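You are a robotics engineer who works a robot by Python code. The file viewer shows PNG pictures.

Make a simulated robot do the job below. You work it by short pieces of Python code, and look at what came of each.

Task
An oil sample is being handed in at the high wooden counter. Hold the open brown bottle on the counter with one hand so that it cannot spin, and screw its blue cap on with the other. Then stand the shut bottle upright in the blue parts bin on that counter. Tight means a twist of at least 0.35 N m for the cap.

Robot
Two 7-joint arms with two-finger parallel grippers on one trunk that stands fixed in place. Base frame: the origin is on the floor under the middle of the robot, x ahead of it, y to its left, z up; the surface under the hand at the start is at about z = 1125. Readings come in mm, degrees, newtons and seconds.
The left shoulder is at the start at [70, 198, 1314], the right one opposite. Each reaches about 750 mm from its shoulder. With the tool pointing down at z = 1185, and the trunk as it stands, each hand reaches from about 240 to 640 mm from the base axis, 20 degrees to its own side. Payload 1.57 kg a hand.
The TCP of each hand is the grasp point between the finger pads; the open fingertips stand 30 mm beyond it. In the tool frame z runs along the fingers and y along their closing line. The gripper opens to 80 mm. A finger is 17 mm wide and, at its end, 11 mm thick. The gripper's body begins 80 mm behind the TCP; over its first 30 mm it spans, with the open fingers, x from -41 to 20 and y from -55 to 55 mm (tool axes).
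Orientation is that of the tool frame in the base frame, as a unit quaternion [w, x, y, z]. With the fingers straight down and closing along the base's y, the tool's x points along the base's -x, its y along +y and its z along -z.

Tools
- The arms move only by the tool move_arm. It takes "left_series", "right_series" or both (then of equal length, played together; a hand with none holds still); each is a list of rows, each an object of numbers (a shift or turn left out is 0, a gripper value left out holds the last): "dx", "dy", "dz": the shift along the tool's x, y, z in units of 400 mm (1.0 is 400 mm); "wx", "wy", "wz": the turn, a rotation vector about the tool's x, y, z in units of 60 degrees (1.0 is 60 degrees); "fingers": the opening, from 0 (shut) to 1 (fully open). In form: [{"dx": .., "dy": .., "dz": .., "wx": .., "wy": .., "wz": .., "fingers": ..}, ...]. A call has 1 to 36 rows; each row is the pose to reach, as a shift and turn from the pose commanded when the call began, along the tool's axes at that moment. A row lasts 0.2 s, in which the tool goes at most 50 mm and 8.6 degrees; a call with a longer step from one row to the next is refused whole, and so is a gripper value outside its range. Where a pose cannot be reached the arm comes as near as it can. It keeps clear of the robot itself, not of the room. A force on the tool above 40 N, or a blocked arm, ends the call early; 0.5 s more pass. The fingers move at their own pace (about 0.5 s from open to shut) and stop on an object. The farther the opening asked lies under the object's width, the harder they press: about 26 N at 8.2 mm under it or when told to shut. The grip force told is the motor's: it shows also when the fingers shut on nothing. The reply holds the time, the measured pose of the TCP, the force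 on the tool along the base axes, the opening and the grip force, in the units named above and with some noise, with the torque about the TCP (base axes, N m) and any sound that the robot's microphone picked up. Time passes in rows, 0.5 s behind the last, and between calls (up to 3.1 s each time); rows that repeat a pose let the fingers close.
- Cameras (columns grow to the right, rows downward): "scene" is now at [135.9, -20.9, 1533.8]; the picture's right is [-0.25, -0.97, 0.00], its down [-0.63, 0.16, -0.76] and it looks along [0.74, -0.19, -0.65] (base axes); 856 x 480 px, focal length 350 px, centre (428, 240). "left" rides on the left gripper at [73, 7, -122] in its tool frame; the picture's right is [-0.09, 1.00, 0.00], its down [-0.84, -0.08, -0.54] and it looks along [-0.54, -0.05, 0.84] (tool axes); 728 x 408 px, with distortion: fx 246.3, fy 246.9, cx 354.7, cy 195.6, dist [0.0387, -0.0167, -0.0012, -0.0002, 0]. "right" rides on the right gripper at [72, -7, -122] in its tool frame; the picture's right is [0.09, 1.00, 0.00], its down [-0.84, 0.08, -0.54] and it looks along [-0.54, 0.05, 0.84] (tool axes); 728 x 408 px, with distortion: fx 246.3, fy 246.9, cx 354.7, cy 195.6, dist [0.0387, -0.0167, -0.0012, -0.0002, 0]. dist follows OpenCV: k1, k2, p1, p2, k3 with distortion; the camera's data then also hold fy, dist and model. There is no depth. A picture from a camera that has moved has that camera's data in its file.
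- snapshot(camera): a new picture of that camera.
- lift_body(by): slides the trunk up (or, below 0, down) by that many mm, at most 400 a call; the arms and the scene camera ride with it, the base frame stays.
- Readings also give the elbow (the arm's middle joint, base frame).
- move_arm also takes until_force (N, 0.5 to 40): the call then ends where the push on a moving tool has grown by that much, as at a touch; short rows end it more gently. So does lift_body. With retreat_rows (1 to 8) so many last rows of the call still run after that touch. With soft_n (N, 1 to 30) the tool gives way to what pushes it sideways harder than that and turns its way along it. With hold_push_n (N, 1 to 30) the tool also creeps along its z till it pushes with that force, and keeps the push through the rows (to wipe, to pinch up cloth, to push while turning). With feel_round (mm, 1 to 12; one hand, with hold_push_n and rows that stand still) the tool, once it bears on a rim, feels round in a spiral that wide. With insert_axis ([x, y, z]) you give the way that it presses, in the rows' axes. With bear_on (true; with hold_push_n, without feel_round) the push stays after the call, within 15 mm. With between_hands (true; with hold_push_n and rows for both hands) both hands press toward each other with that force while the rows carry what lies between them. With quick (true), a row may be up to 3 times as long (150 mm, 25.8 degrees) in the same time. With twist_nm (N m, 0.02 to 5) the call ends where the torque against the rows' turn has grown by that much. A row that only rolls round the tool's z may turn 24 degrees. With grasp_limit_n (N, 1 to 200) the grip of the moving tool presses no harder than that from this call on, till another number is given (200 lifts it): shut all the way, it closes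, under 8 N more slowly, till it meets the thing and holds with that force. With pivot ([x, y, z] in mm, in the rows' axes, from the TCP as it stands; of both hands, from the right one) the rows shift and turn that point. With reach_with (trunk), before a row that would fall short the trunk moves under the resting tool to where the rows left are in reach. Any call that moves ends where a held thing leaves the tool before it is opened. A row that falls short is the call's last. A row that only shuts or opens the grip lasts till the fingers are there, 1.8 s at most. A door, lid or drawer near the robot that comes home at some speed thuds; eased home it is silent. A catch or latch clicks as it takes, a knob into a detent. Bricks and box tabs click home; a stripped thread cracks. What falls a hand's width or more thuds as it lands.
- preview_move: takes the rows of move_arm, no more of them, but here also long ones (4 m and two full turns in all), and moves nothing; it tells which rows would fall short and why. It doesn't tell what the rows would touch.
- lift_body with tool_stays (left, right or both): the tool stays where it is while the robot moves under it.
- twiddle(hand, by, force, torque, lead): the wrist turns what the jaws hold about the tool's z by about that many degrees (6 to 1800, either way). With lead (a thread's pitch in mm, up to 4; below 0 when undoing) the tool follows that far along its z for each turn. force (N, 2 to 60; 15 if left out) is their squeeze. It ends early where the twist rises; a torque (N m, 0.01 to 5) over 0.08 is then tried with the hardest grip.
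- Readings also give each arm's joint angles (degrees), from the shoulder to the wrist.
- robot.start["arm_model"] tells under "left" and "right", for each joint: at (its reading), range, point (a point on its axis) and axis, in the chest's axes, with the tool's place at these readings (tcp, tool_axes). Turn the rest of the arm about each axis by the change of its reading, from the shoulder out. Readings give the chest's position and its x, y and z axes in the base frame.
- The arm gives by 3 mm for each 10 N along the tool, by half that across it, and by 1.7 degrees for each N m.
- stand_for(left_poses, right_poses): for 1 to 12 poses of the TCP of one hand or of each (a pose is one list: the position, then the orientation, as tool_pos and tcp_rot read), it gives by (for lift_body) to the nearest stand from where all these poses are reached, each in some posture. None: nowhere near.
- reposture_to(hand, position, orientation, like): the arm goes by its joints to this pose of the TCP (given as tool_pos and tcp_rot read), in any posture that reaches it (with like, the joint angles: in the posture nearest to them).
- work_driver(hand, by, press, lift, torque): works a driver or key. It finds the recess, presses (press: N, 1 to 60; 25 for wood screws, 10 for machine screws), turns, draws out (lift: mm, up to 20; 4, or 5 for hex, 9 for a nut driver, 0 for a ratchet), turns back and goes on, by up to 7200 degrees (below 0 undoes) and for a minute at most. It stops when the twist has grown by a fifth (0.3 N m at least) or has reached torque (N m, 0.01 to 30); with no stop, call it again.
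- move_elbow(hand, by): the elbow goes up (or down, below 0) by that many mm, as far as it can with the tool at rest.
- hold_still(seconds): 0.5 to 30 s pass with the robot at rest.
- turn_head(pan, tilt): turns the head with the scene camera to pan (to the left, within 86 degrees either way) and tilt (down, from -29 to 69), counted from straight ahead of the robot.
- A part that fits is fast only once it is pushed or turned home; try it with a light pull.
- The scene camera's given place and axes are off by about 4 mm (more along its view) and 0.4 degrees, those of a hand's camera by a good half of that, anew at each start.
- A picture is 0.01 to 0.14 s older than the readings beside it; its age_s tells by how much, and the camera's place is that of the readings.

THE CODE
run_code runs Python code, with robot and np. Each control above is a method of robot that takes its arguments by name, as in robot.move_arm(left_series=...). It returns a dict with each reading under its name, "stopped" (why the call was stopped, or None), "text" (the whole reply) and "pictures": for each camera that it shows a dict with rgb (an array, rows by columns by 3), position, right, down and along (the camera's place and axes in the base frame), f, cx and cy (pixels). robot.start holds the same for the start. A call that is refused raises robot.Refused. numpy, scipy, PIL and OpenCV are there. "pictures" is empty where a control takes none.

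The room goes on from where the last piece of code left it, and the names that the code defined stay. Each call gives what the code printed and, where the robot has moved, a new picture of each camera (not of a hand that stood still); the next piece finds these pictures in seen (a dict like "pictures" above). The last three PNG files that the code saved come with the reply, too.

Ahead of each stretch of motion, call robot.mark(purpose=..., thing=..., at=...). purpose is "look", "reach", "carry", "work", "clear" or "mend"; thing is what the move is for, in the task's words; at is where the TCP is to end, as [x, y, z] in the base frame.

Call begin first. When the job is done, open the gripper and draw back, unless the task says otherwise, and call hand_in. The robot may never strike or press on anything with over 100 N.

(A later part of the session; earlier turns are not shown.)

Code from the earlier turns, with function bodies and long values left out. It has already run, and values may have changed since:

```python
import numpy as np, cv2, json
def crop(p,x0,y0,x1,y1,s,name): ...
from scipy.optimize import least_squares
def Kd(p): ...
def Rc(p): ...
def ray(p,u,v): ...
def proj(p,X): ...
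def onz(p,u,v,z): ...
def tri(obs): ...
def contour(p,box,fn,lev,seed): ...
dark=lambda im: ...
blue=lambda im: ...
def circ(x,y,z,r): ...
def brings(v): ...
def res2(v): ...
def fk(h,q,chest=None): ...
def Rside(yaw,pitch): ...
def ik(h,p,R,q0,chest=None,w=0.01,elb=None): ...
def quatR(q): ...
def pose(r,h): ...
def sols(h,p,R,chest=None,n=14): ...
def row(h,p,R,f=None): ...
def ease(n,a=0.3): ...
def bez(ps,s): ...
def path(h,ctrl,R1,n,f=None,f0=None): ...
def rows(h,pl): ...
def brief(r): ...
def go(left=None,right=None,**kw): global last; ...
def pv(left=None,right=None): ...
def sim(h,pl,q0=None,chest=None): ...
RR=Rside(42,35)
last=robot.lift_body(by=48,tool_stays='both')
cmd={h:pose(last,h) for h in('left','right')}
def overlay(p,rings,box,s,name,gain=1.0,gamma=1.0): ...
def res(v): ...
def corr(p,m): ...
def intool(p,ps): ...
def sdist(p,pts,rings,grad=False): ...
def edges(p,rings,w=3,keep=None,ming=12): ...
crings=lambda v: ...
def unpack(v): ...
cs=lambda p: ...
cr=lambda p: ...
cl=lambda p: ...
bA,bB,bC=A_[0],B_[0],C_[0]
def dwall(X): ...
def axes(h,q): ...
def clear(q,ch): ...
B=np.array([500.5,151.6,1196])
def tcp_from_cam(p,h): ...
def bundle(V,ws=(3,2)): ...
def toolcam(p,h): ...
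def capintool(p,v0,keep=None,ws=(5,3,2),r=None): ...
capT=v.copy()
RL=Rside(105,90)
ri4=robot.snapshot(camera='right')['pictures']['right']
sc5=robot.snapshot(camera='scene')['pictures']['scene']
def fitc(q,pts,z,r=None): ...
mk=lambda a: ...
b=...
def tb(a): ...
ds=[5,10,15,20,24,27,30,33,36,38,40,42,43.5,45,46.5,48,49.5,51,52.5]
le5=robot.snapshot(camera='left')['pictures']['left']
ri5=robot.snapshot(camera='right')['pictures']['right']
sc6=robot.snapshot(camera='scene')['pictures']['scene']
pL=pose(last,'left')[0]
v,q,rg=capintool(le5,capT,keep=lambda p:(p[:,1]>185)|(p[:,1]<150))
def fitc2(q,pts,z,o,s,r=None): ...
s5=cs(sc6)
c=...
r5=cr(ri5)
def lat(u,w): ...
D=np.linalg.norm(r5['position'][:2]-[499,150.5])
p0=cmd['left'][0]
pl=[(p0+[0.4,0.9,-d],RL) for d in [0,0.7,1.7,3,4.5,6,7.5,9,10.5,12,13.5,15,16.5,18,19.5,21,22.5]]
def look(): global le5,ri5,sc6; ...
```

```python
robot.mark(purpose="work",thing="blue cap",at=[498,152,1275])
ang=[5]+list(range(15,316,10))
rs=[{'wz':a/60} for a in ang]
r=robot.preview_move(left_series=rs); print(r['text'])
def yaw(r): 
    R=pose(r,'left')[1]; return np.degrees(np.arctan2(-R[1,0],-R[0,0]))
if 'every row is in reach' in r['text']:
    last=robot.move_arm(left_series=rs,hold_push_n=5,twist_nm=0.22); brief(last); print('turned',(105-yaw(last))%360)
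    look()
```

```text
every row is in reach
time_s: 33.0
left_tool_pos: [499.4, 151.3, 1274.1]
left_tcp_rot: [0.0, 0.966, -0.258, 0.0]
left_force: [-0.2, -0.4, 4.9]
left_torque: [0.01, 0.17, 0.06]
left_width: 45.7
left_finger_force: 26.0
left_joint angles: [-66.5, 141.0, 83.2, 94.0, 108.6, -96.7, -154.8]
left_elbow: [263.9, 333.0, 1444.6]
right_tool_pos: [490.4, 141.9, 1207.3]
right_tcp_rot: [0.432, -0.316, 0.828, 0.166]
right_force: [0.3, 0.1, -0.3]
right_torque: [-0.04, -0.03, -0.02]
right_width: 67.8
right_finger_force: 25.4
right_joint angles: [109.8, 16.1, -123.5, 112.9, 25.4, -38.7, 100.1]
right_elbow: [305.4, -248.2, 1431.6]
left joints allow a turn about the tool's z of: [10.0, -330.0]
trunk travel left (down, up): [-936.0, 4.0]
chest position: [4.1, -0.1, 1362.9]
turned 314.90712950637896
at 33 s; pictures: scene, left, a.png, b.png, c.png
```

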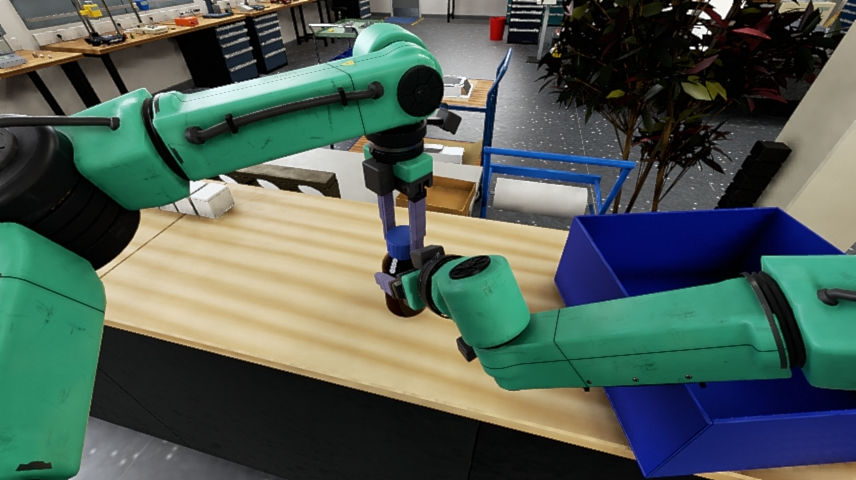

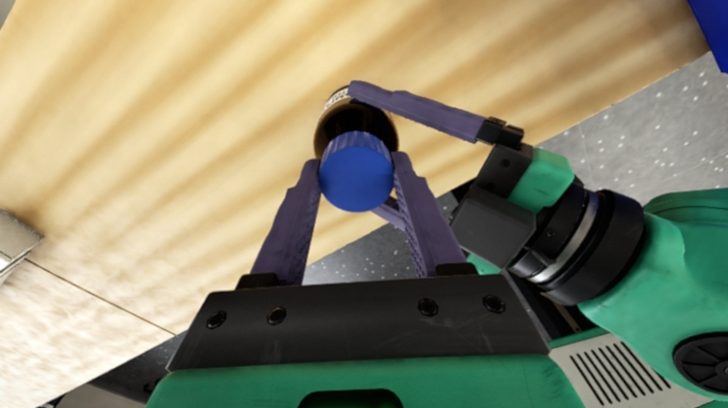

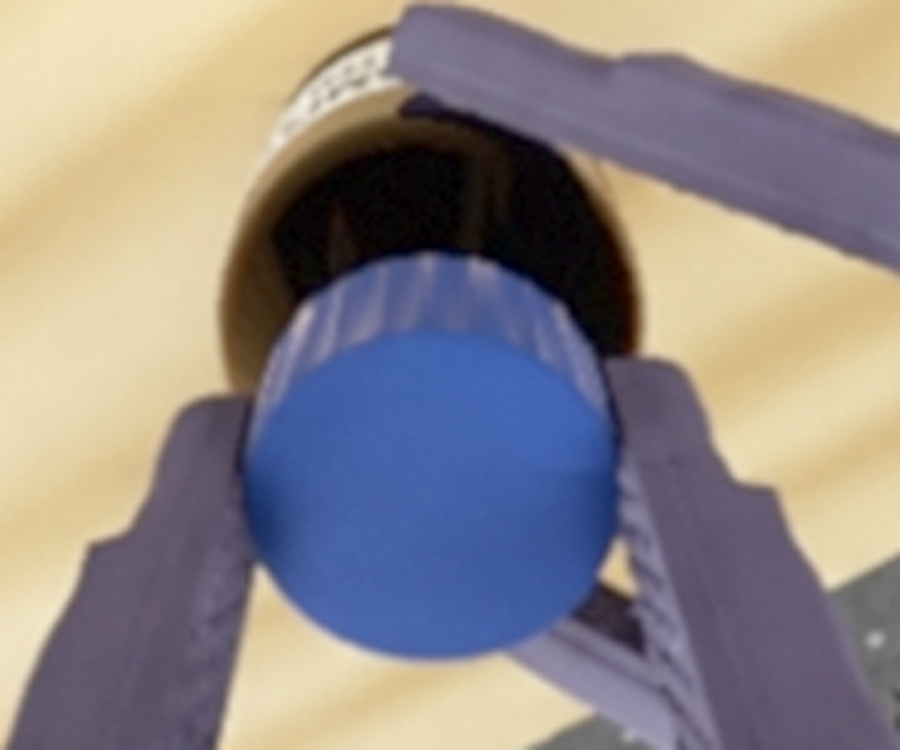

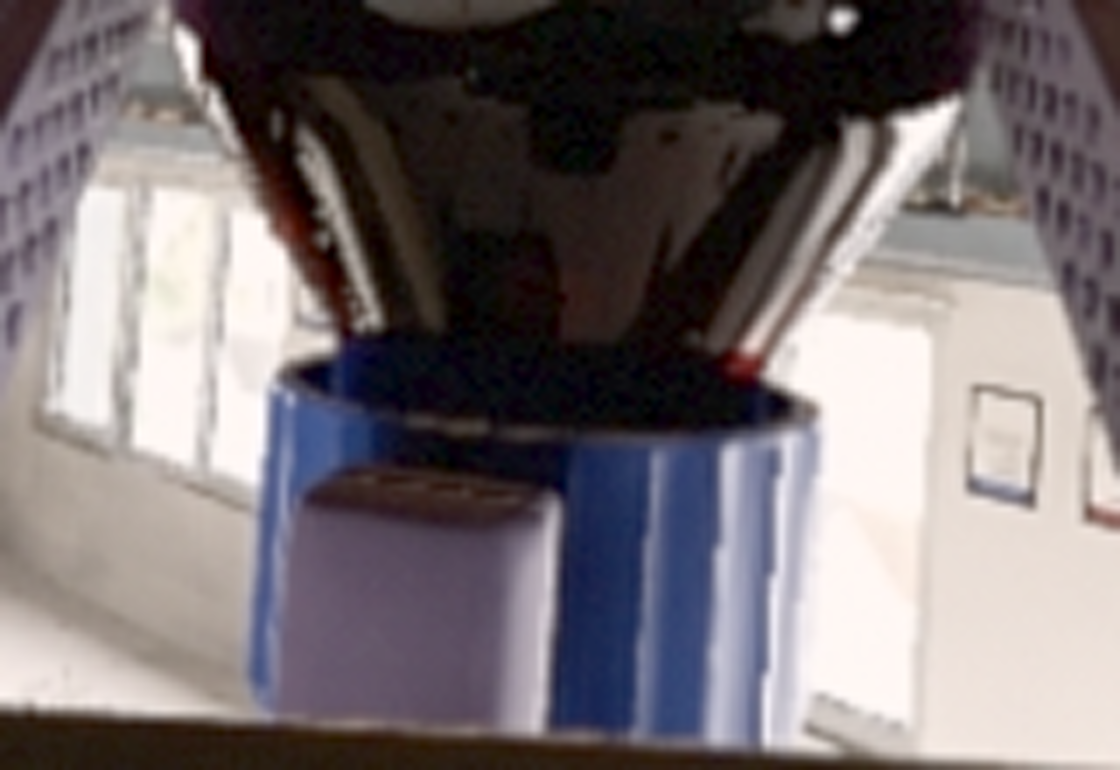

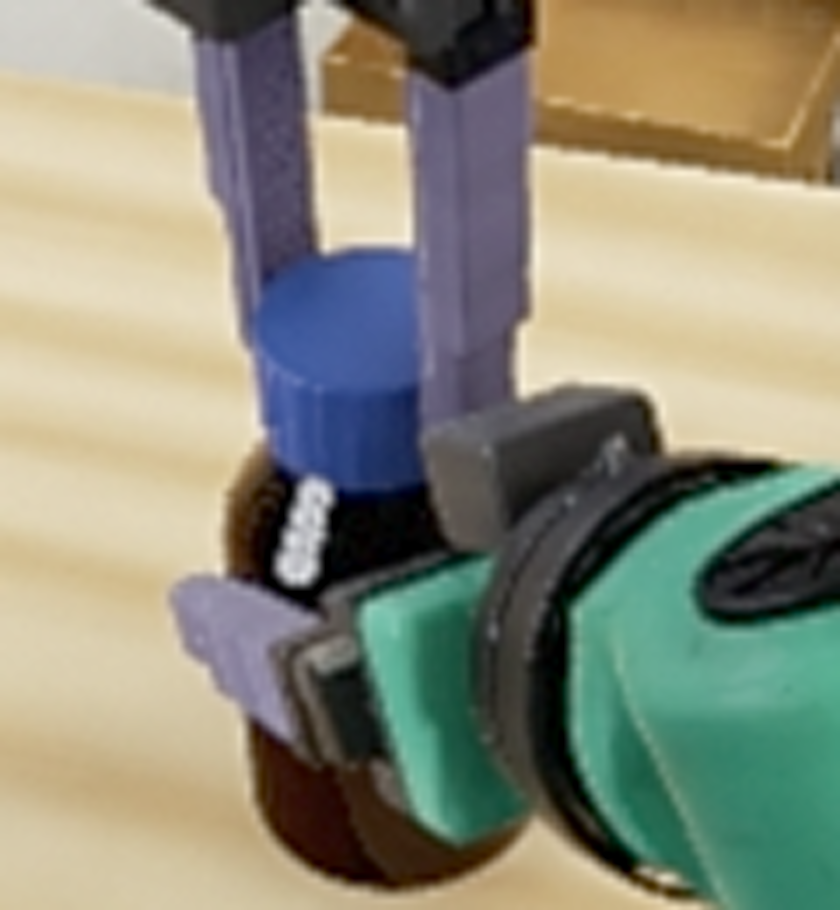

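```python
robot.mark(purpose="work",thing="blue cap",at=[499,151,1273])
up=-1/400
rs=[{'dz':up,'fingers':0.69}]*2+[{'dz':up,'wz':-a/60} for a in (4,24,48,72,96,120,144,166,180)]+[{'dz':up,'wz':-3,'fingers':0.3}]
last=robot.move_arm(left_series=rs); brief(last)
y1=yaw(last)
if not last['stopped'] and abs(last['left_width']-45.7)<1.5:
    rs=[{'wz':a/60} for a in range(6,181,6)]
    last=robot.move_arm(left_series=rs,hold_push_n=5,twist_nm=0.3); brief(last); print('turned',(y1-yaw(last))%360)
look()
```

```text
time_s: 36.7
left_tool_pos: [498.5, 152.0, 1272.6]
left_tcp_rot: [0.0, 0.257, 0.966, 0.001]
left_force: [-0.3, 0.3, 0.2]
left_torque: [0.0, -0.02, 0.03]
left_width: 45.8
left_finger_force: 25.8
left_joint angles: [-50.0, 146.5, 61.4, 93.2, 122.0, -85.1, 20.0]
left_elbow: [249.9, 315.7, 1492.1]
right_tool_pos: [490.8, 142.1, 1207.3]
right_tcp_rot: [0.432, -0.317, 0.828, 0.167]
right_force: [-0.2, -1.0, -0.6]
right_torque: [0.02, -0.02, 0.01]
right_width: 67.8
right_finger_force: 26.0
right_joint angles: [109.9, 16.2, -123.5, 113.1, 25.5, -38.7, 100.1]
right_elbow: [307.3, -248.5, 1432.2]
left joints allow a turn about the tool's z of: [190.0, -150.0]
trunk travel left (down, up): [-936.0, 4.0]
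chest position: [3.1, -0.0, 1361.3]
time_s: 40.9
left_tool_pos: [499.3, 152.6, 1271.2]
left_tcp_rot: [0.001, 0.916, 0.401, -0.001]
left_force: [-1.5, 0.4, -0.2]
left_torque: [0.02, 0.06, -0.43]
left_width: 45.7
left_finger_force: 26.3
left_joint angles: [-57.2, 143.1, 70.8, 93.7, 115.6, -90.0, -80.3]
left_elbow: [257.6, 326.1, 1471.9]
right_tool_pos: [489.5, 142.3, 1208.4]
right_tcp_rot: [0.43, -0.318, 0.828, 0.168]
right_force: [0.5, -0.6, -0.3]
right_torque: [0.02, 0.06, 0.41]
right_width: 67.8
right_finger_force: 25.9
right_joint angles: [109.9, 16.2, -123.5, 113.0, 25.7, -38.4, 99.8]
right_elbow: [307.3, -248.5, 1432.2]
left joints allow a turn about the tool's z of: [90.0, -250.0]
trunk travel left (down, up): [-935.0, 5.0]
chest position: [3.0, -0.0, 1361.2]
stopped in row 19 (left hand): the torque grew by the amount asked; the commanded pose is now the measured one
turned 102.91872841733628
at 41 s; pictures: scene, left, a.png, b.png, c.png
```

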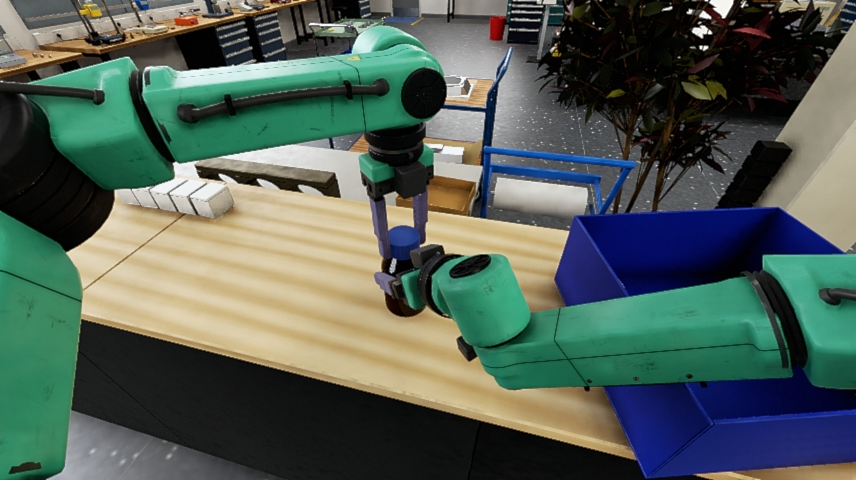

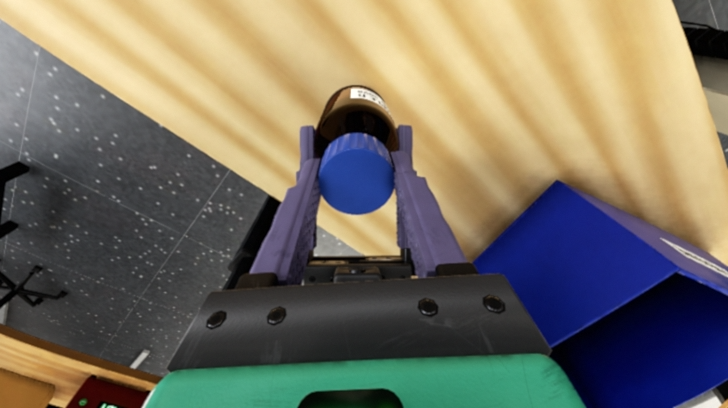

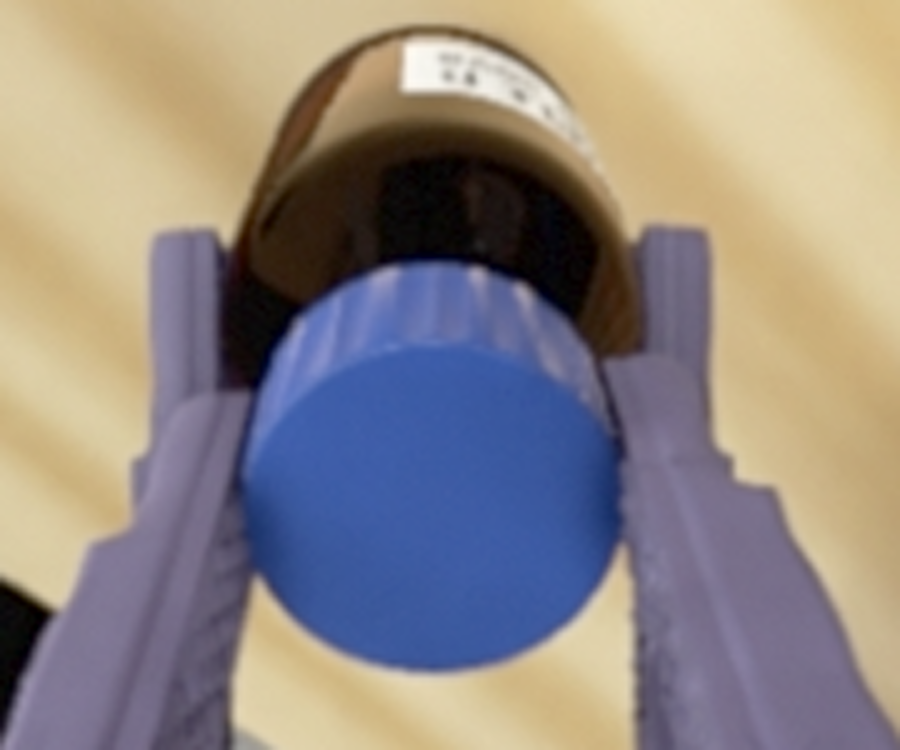

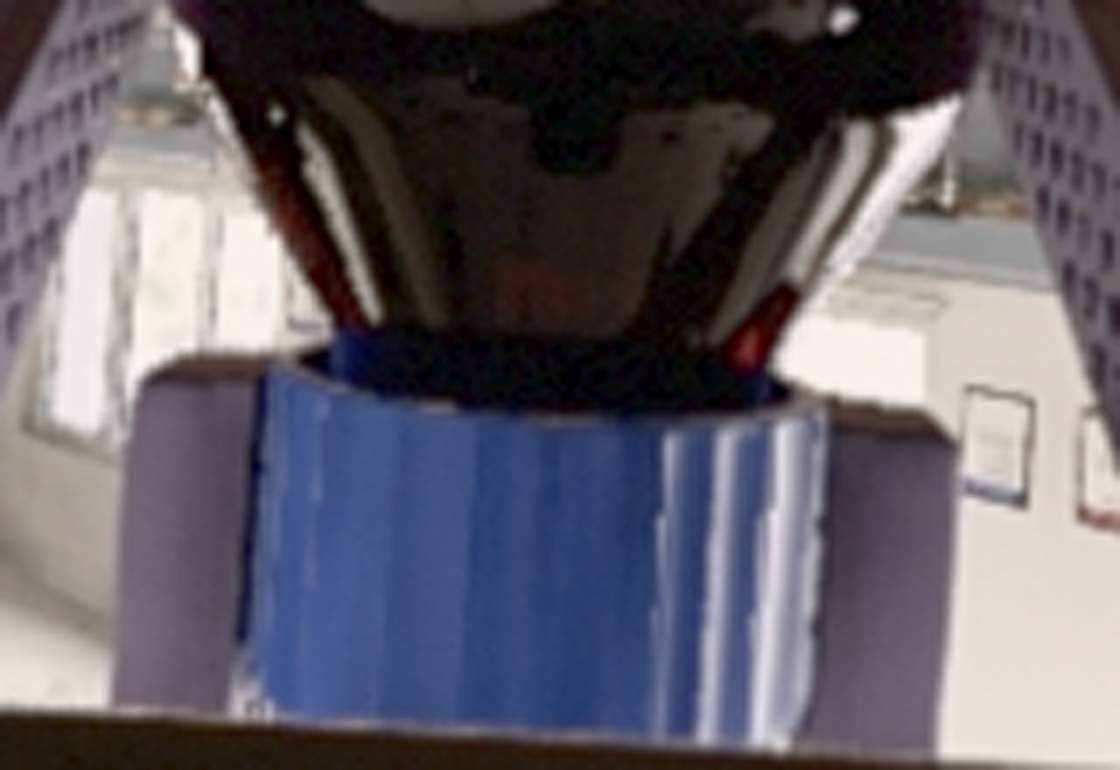

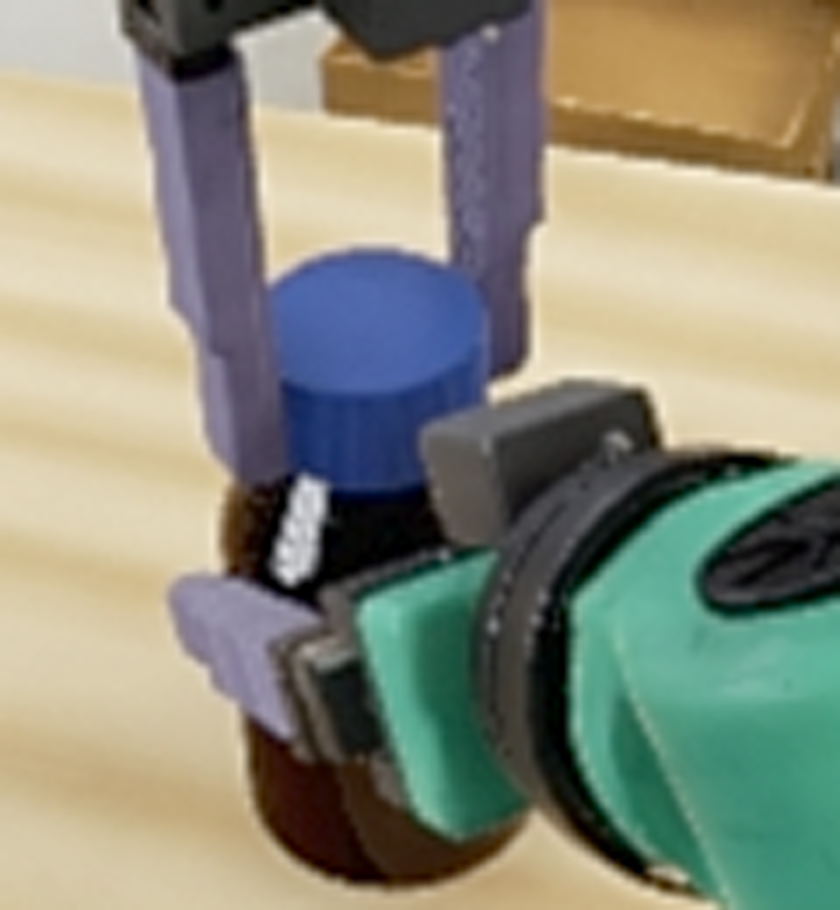

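```python
y1=yaw(last)
last=robot.move_arm(left_series=[{'wz':a/60} for a in (1,2,3,4,5)],twist_nm=0.13); brief(last); print('turned',(y1-yaw(last)))
look()
```

```text
time_s: 42.2
left_tool_pos: [499.8, 152.8, 1271.2]
left_tcp_rot: [0.002, 0.921, 0.391, 0.0]
left_force: [0.6, -1.1, 0.2]
left_torque: [-0.03, 0.01, 0.04]
left_width: 45.7
left_finger_force: 26.0
left_joint angles: [-57.2, 143.1, 70.8, 93.7, 115.6, -89.9, -81.6]
left_elbow: [254.2, 326.3, 1474.4]
right_tool_pos: [489.9, 142.6, 1208.4]
right_tcp_rot: [0.433, -0.309, 0.831, 0.162]
right_force: [-0.9, 1.9, -0.2]
right_torque: [-0.06, 0.02, 0.0]
right_width: 67.8
right_finger_force: 25.9
right_joint angles: [110.0, 15.6, -123.3, 113.0, 26.1, -39.8, 100.5]
right_elbow: [307.3, -241.6, 1434.2]
left joints allow a turn about the tool's z of: [90.0, -250.0]
trunk travel left (down, up): [-935.0, 5.0]
chest position: [3.0, 0.1, 1361.3]
stopped in row 5 (left hand): the torque grew by the amount asked; the commanded pose is now the measured one
turned 1.2789025366901683
at 42 s; pictures: scene, a.png, b.png, c.png
```

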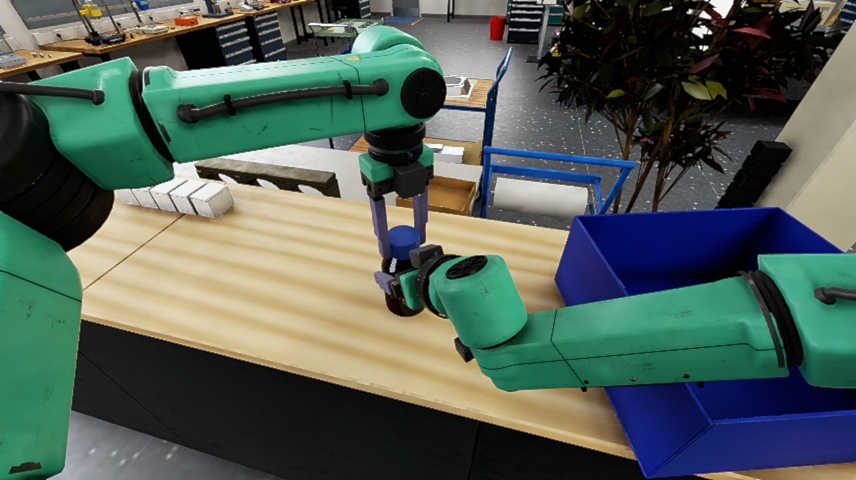

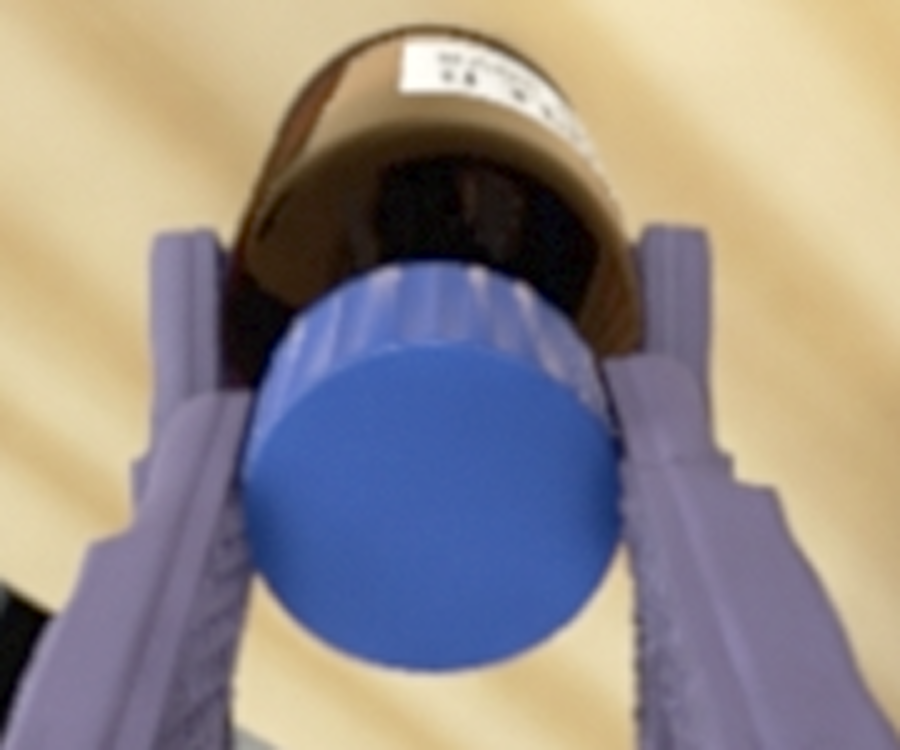

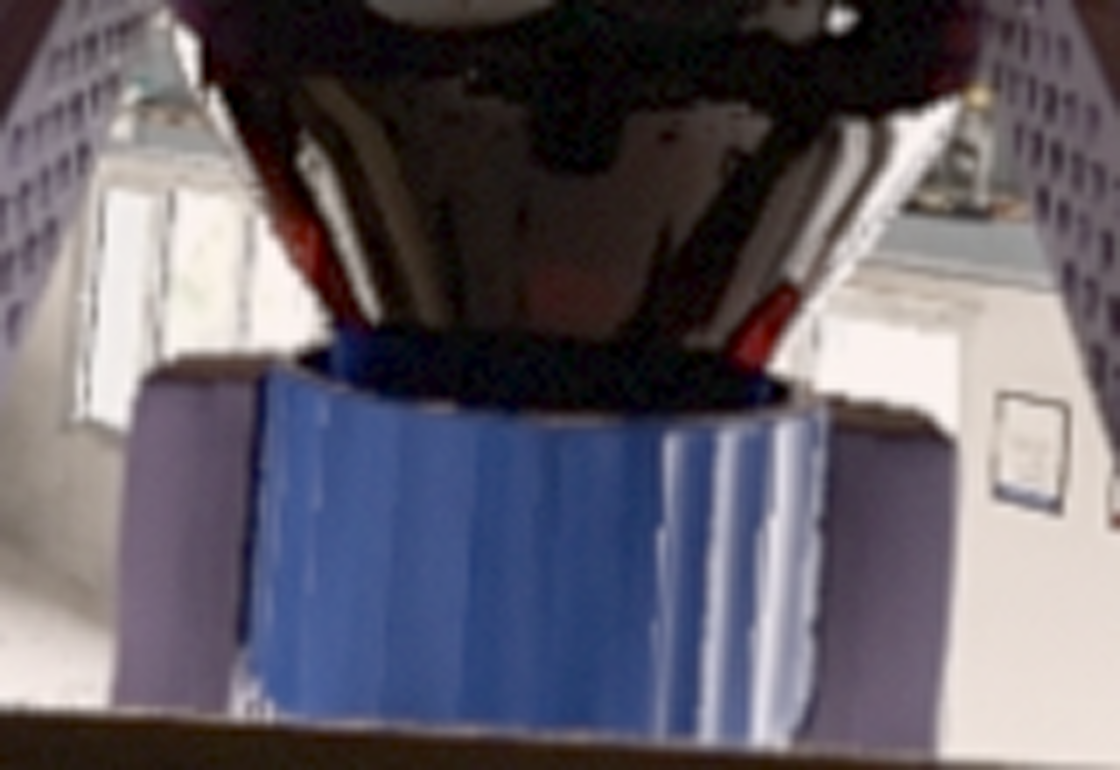

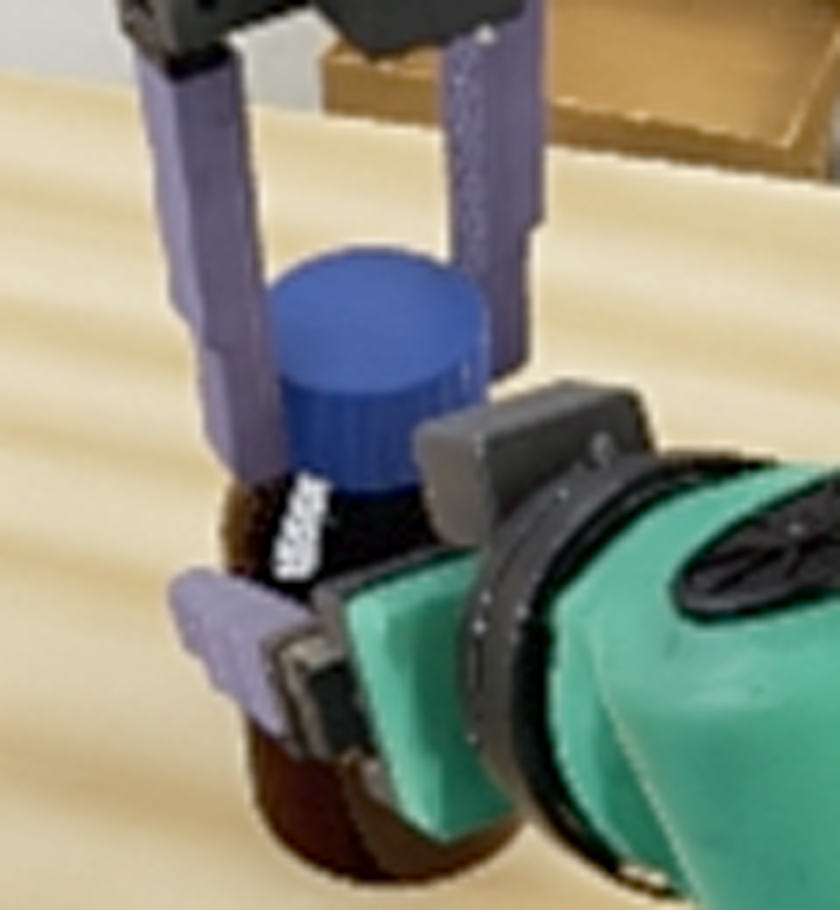

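```python
robot.mark(purpose="clear",thing="blue cap",at=[450,320,1370])
cmd['left']=pose(last,'left'); p0,R0=cmd['left']
pl=[(p0,R0,0.8),(p0,R0,1.0)]+path('left',[p0+[0,0,85],[490,190,1370],[450,320,1370]],R0,10,f=1.0)
r=pv(left=pl)
if 'every row is in reach' in r['text']: r=go(left=pl)
ch=last['chest position']; qg=np.array(last['right_joint angles'])
for yw,b_ in ((45,(565,-195)),(50,(555,-195)),(55,(550,-200)),(55,(560,-215)),(60,(550,-215)),(50,(570,-220)),(60,(535,-230))):
    R=Rside(yw,35); q=qg
    q,e=ik('right',np.r_[B[:2],1360]-17*RR[:,2],RR,q,ch,w=.05)
    for s in np.linspace(0,1,6)[1:]:
        Rs=Rside(42+(yw-42)*s,35); q,e=ik('right',np.r_[B[:2]+(np.array(b_)-B[:2])*s,1370]-17*Rs[:,2],Rs,q,ch,w=.05)
    qt=q
    for z in(1300,1250,1199): q,e=ik('right',np.r_[b_,z]-17*R[:,2],R,q,ch,w=.05)
    print(yw,b_,qt.round(0),q.round(0),fk('right',q,ch)[2][3].round(0),clear(q,ch),'bottle',round(dwall([*b_,1200])-35))
    q2,e=ik('right',np.r_[b_,z]-17*R[:,2],R,q,ch,w=.005,elb=1310); print('      ',q2.round(0),fk('right',q2,ch)[2][3].round(0),clear(q2,ch))
```

```text
every row is in reach
time_s: 45.2
left_tool_pos: [450.0, 319.2, 1372.1]
left_tcp_rot: [0.003, 0.92, 0.391, -0.001]
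left_force: [0.0, -0.4, -1.1]
left_torque: [-0.05, 0.0, -0.01]
left_width: 79.5
left_finger_force: 0.0
left_joint angles: [-34.2, 124.9, 59.0, 90.3, 120.0, -106.5, -102.8]
left_elbow: [175.4, 390.1, 1486.6]
right_tool_pos: [489.5, 143.3, 1208.4]
right_tcp_rot: [0.433, -0.31, 0.83, 0.164]
right_force: [0.8, -0.6, 1.1]
right_torque: [0.01, -0.04, -0.01]
right_width: 67.8
right_finger_force: 25.9
right_joint angles: [109.9, 15.6, -123.3, 113.0, 26.0, -39.9, 100.6]
right_elbow: [306.9, -243.5, 1431.1]
left joints allow a turn about the tool's z of: [70.0, -290.0]
trunk travel left (down, up): [-935.0, 5.0]
chest position: [2.6, 0.4, 1361.2]
45 (565, -195) [ 124.   70. -102.  106.  115.  -52.  -10.] [ 108.   75. -114.  114.  105.  -28.  -15.] [ 160. -432. 1379.] {'fore': 39, 'wrist': 35, 'cam': 30, 'tips': 31, 'end': array([ 401., -281., 1342.])} bottle 40
       [ 48.  72. -47. 114.  90. -42. -12.] [ 155. -430. 1311.] {'fore': 26, 'wrist': 35, 'cam': 30, 'tips': 31, 'end': array([ 399., -282., 1340.])}
50 (555, -195) [122.  71. -99. 103. 121. -56. -18.] [ 106.   75. -110.  111.  115.  -33.  -28.] [ 158. -433. 1377.] {'fore': 48, 'wrist': 34, 'cam': 28, 'tips': 30, 'end': array([ 407., -293., 1352.])} bottle 50
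       [ 47.  72. -44. 112.  98. -46. -22.] [ 153. -430. 1311.] {'fore': 33, 'wrist': 34, 'cam': 28, 'tips': 30, 'end': array([ 403., -294., 1347.])}
55 (550, -200) [120.  70. -95.  99. 127. -60. -26.] [ 103.   75. -105.  106.  125.  -39.  -41.] [ 161. -432. 1375.] {'fore': 55, 'wrist': 36, 'cam': 30, 'tips': 35, 'end': array([ 420., -310., 1360.])} bottle 56
       [ 48.  71. -43. 108. 106. -50. -32.] [ 157. -429. 1311.] {'fore': 38, 'wrist': 36, 'cam': 30, 'tips': 35, 'end': array([ 414., -310., 1355.])}
55 (560, -215) [118.  69. -94.  94. 128. -62. -30.] [ 101.   73. -103.  101.  128.  -41.  -45.] [ 167. -430. 1374.] {'fore': 57, 'wrist': 39, 'cam': 35, 'tips': 36, 'end': array([ 433., -325., 1363.])} bottle 51
       [ 50.  70. -44. 103. 109. -53. -36.] [ 163. -427. 1311.] {'fore': 39, 'wrist': 39, 'cam': 35, 'tips': 36, 'end': array([ 426., -325., 1357.])}
60 (550, -215) [116.  68. -91.  91. 132. -67. -36.] [  99.   73. -100.   98.  133.  -47.  -52.] [ 169. -429. 1373.] {'fore': 60, 'wrist': 40, 'cam': 35, 'tips': 43, 'end': array([ 440., -336., 1367.])} bottle 61
       [ 51.  70. -43. 100. 114. -57. -43.] [ 165. -426. 1311.] {'fore': 41, 'wrist': 40, 'cam': 35, 'tips': 43, 'end': array([ 432., -336., 1362.])}
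50 (570, -220) [120.  69. -97.  96. 124. -59. -24.] [ 103.   74. -106.  103.  123.  -37.  -37.] [ 165. -431. 1376.] {'fore': 54, 'wrist': 38, 'cam': 35, 'tips': 31, 'end': array([ 428., -318., 1358.])} bottle 43
       [ 50.  71. -45. 105. 103. -49. -29.] [ 161. -427. 1311.] {'fore': 35, 'wrist': 38, 'cam': 35, 'tips': 31, 'end': array([ 422., -318., 1352.])}
60 (535, -230) [119.  72. -93.  93. 133. -68. -36.] [ 102.   77. -103.  100.  134.  -48.  -54.] [ 153. -436. 1373.] {'fore': 61, 'wrist': 28, 'cam': 16, 'tips': 61, 'end': array([ 426., -351., 1368.])} bottle 80
       [ 43.  73. -35. 102. 115. -59. -45.] [ 148. -432. 1311.] {'fore': 46, 'wrist': 28, 'cam': 16, 'tips': 61, 'end': array([ 418., -351., 1363.])}
at 45 s; pictures: scene, left
```

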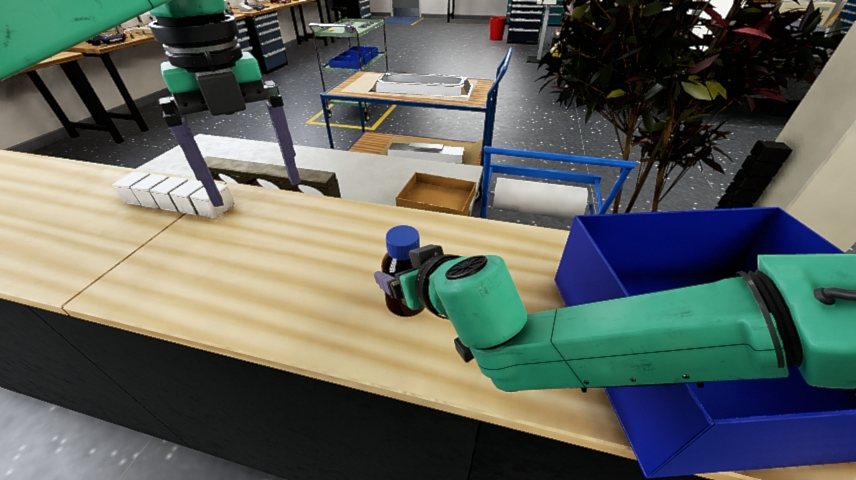

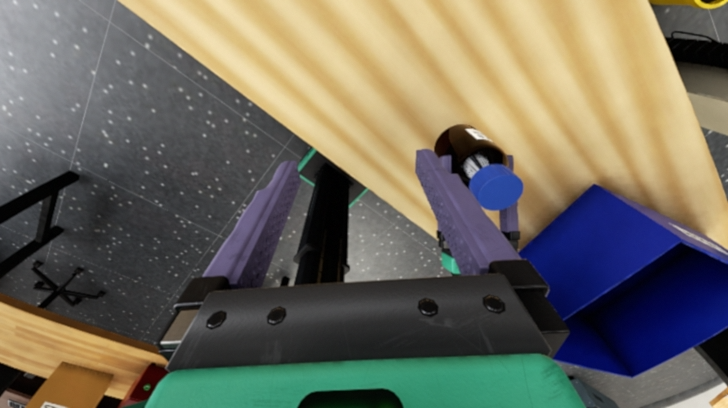

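```python
cmd['right']=pose(last,'right'); p0,R0=cmd['right']
RB=Rside(58,35); bt=np.array([556,-208.]); T=np.r_[bt,1196]-17*RB[:,2]; print(T)
pr=path('right',[p0+[0,0,190],[505,110,1415],[T[0],T[1]+30,1415],[T[0],T[1],1350]],RB,20)
print([round(dwall(circ(*(a[0]+17*a[1][:,2]-[0,0,73]),35))) for a in pr])
print([round(dwall(a[0]+a[1]@[85,0,-135])-40) for a in pr])
r=pv(right=pr+[(T+[0,0,z],RB) for z in(100,50,0)])
if 'every row is in reach' in r['text']:
    robot.mark(purpose="look",thing="blue parts bin",at=[515,-280,1200])
    robot.turn_head(pan=-22,tilt=42)
    robot.mark(purpose="carry",thing="shut bottle",at=list(map(float,(T+[0,0,4]).round())))
    r=go(right=pr)
    print(clear(np.array(last['right_joint angles']),last['chest position']))
```

```text
[ 548.62056437 -219.80956564 1205.75079942]
[223, 223, 223, 222, 219, 212, 195, 170, 141, 110, 81, 58, 48, 43, 37, 41, 52, 52, 53, 53]
[150, 149, 147, 145, 141, 138, 134, 124, 112, 103, 100, 104, 116, 121, 113, 105, 96, 88, 82, 80]
every row is in reach
time_s: 51.6
left_tool_pos: [449.5, 317.4, 1372.0]
left_tcp_rot: [0.001, 0.921, 0.39, -0.002]
left_force: [-0.3, 0.2, -1.5]
left_torque: [0.03, -0.02, -0.01]
left_width: 79.5
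left_finger_force: 0.1
left_joint angles: [-34.3, 125.0, 59.0, 90.3, 120.0, -106.5, -102.7]
left_elbow: [176.7, 387.6, 1488.5]
right_tool_pos: [548.3, -219.6, 1351.0]
right_tcp_rot: [0.402, -0.43, 0.777, 0.223]
right_force: [0.9, 0.5, -4.2]
right_torque: [-0.05, 0.0, -0.01]
right_width: 67.8
right_finger_force: 26.1
right_joint angles: [124.1, 69.6, -105.2, 96.4, 132.9, -58.3, -35.5]
right_elbow: [166.7, -424.4, 1417.5]
right joints allow a turn about the tool's z of: [220.0, -140.0]
trunk travel left (down, up): [-935.0, 5.0]
chest position: [5.0, -0.1, 1361.0]
{'fore': 171, 'wrist': 167, 'cam': 85, 'tips': 74, 'end': array([ 425., -323., 1501.])}
at 52 s; pictures: scene, right
```

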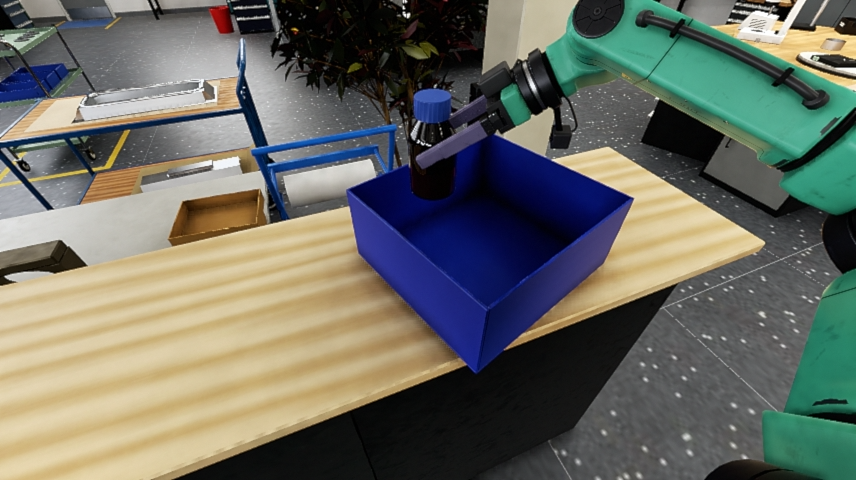

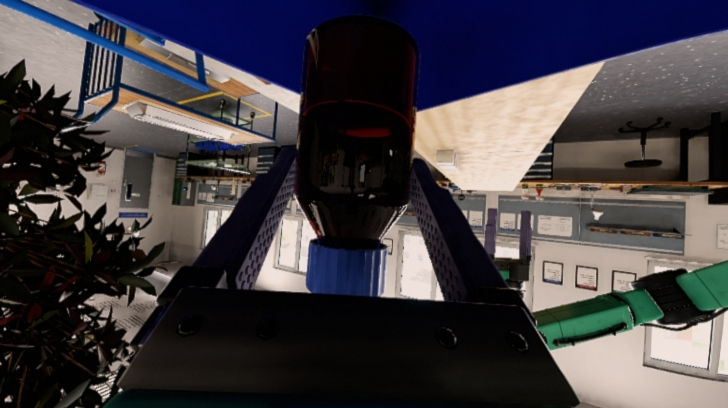

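```python
cmd['right']=(np.array([T[0],T[1],1351.]),RB)
r=go(right=path('right',[[T[0],T[1],1228]],RB,8))
print(clear(np.array(last['right_joint angles']),last['chest position']))
if not last['stopped'] and np.linalg.norm(last['right_force'])<8:
    r=go(right=[([T[0],T[1],z],RB) for z in (1224,1220,1217,1214.5,1212.5,1210.5,1208.5,1206.5,1204.5)],until_force=4)
sc7=robot.snapshot(camera='scene')['pictures']['scene']
overlay(sc7,[],(330,110,650,330),4,'a.png',gamma=.6)
```

```text
time_s: 53.6
left_tool_pos: [449.2, 317.6, 1372.0]
left_tcp_rot: [0.001, 0.921, 0.39, -0.002]
left_force: [-0.2, -0.2, 1.0]
left_torque: [0.03, 0.0, 0.01]
left_width: 79.5
left_finger_force: 0.1
left_joint angles: [-34.3, 124.9, 59.0, 90.5, 119.9, -106.4, -102.6]
left_elbow: [171.4, 390.4, 1489.8]
right_tool_pos: [548.2, -220.9, 1227.1]
right_tcp_rot: [0.403, -0.429, 0.777, 0.223]
right_force: [0.0, -0.2, -2.9]
right_torque: [-0.07, 0.03, -0.07]
right_width: 67.8
right_finger_force: 25.8
right_joint angles: [113.7, 72.4, -113.6, 100.9, 134.2, -43.6, -48.2]
right_elbow: [165.9, -431.2, 1394.4]
right joints allow a turn about the tool's z of: [240.0, -130.0]
trunk travel left (down, up): [-935.0, 5.0]
chest position: [4.4, -0.0, 1361.8]
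{'fore': 79, 'wrist': 55, 'cam': 36, 'tips': 39, 'end': array([ 435., -325., 1385.])}
time_s: 55.5
left_tool_pos: [449.5, 317.6, 1371.8]
left_tcp_rot: [0.001, 0.921, 0.39, -0.002]
left_force: [-0.5, 0.3, -0.4]
left_torque: [0.0, 0.0, -0.05]
left_width: 79.5
left_finger_force: 0.0
left_joint angles: [-34.3, 125.0, 59.0, 90.4, 119.9, -106.4, -102.7]
left_elbow: [173.9, 386.8, 1490.2]
right_tool_pos: [549.0, -220.5, 1211.9]
right_tcp_rot: [0.404, -0.428, 0.777, 0.223]
right_force: [1.0, 0.0, -1.4]
right_torque: [0.02, 0.01, -0.03]
right_width: 67.8
right_finger_force: 26.2
right_joint angles: [111.2, 71.9, -113.2, 100.3, 134.7, -42.2, -50.0]
right_elbow: [169.9, -428.0, 1387.4]
right joints allow a turn about the tool's z of: [240.0, -120.0]
trunk travel left (down, up): [-936.0, 4.0]
chest position: [4.4, 0.1, 1361.7]
stopped in row 7 (right hand): the force on the tool changed by as much as was asked; the commanded pose now lies on the row's line, as far along as the tool got
at 56 s; pictures: scene, right, a.png
```

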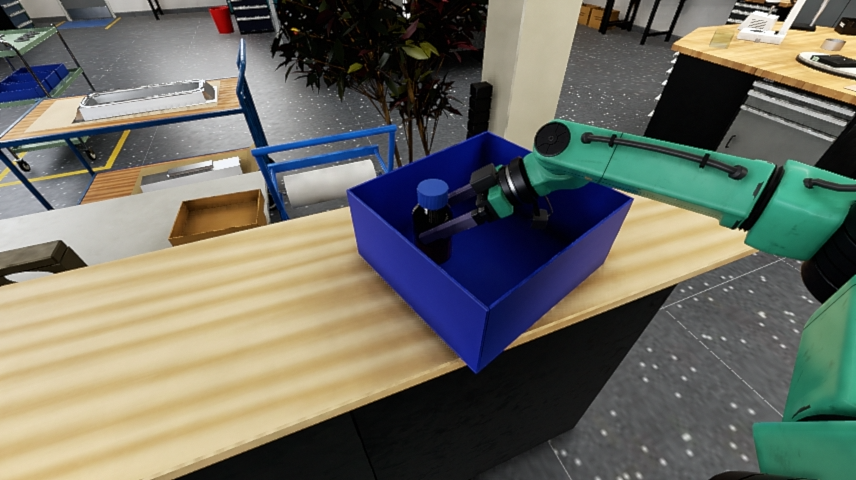

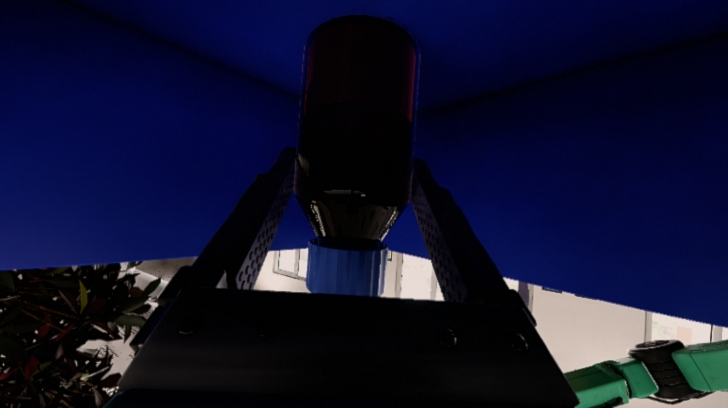

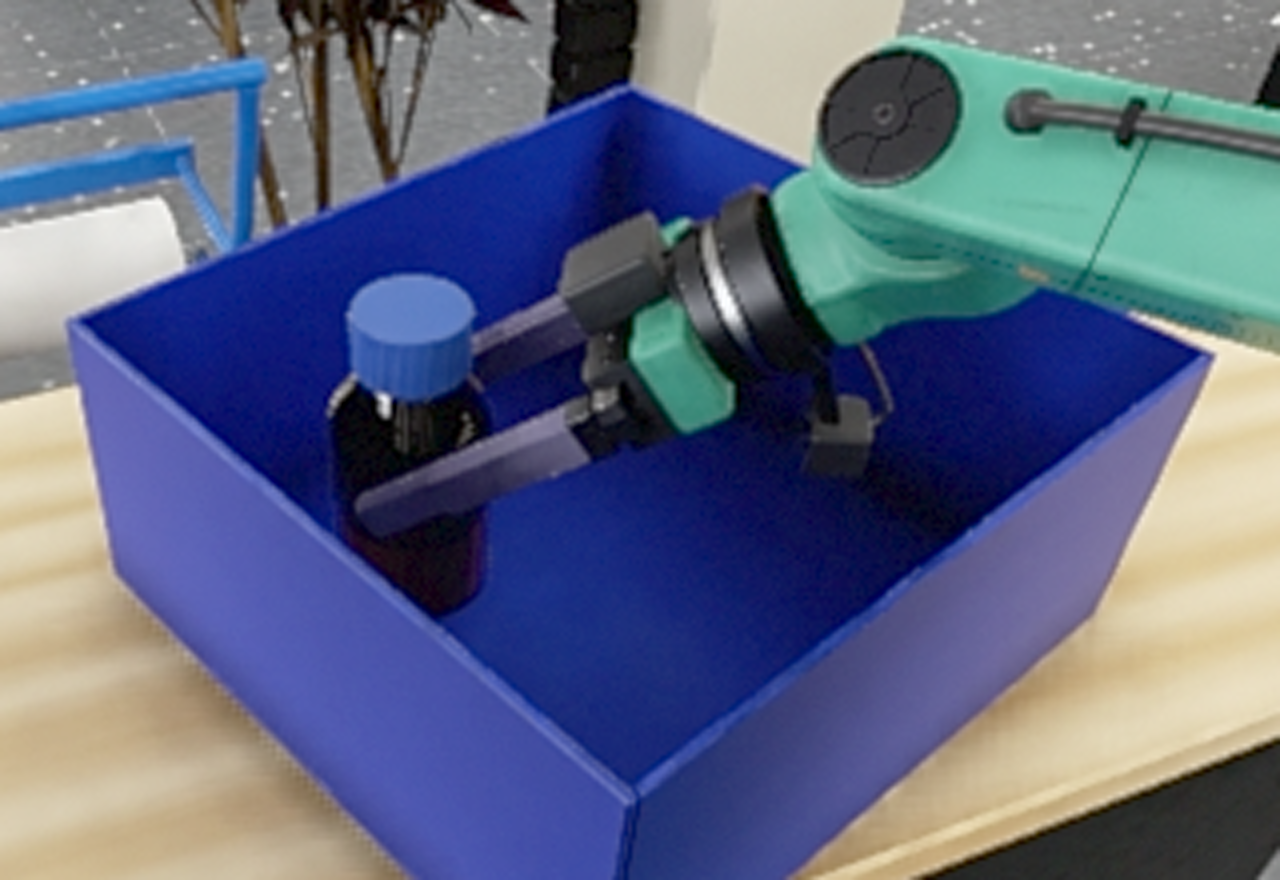

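```python
cmd['right']=(pose(last,'right')[0],RB); p0=cmd['right'][0]
hz=np.array([np.cos(np.radians(58)),np.sin(np.radians(58)),0]); E=p0-60*hz+[0,0,195]
robot.mark(purpose="clear",thing="shut bottle",at=list(map(float,E.round())))
pr=[(p0,RB,0.9),(p0,RB,1.0)]+path('right',[p0-8*hz+[0,0,110],E],RB,10,f=1.0)
print([round(dwall(a[0]+a[1]@[85,0,-135])-40) for a in pr])
r=pv(right=pr)
if 'every row is in reach' in r['text']: r=go(right=pr)
sc8=robot.snapshot(camera='scene')['pictures']['scene']
overlay(cs(sc8),[circ(555,-209,1129,34.5),circ(555,-209,1215,34.5),circ(555,-209,1268,23.3),np.array([bA,bB,bC])],(330,110,650,330),4,'a.png',gamma=.6)
```

```text
[37, 37, 37, 36, 33, 34, 44, 60, 80, 97, 108, 112]
every row is in reach
time_s: 59.0
left_tool_pos: [449.0, 317.6, 1372.1]
left_tcp_rot: [0.001, 0.921, 0.39, -0.002]
left_force: [-1.0, -0.7, 0.1]
left_torque: [-0.01, -0.02, -0.01]
left_width: 79.5
left_finger_force: 0.0
left_joint angles: [-34.4, 125.0, 59.0, 90.4, 119.9, -106.3, -102.7]
left_elbow: [173.9, 386.8, 1490.2]
right_tool_pos: [516.4, -271.1, 1406.9]
right_tcp_rot: [0.403, -0.428, 0.777, 0.223]
right_force: [0.2, -0.7, -0.2]
right_torque: [-0.02, 0.01, -0.01]
right_width: 79.9
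right_finger_force: 0.0
right_joint angles: [129.9, 74.0, -100.5, 91.1, 134.6, -72.6, -35.7]
right_elbow: [143.6, -432.6, 1419.6]
right joints allow a turn about the tool's z of: [220.0, -140.0]
trunk travel left (down, up): [-936.0, 4.0]
chest position: [2.9, -0.1, 1362.8]
at 59 s; pictures: scene, right, a.png
```

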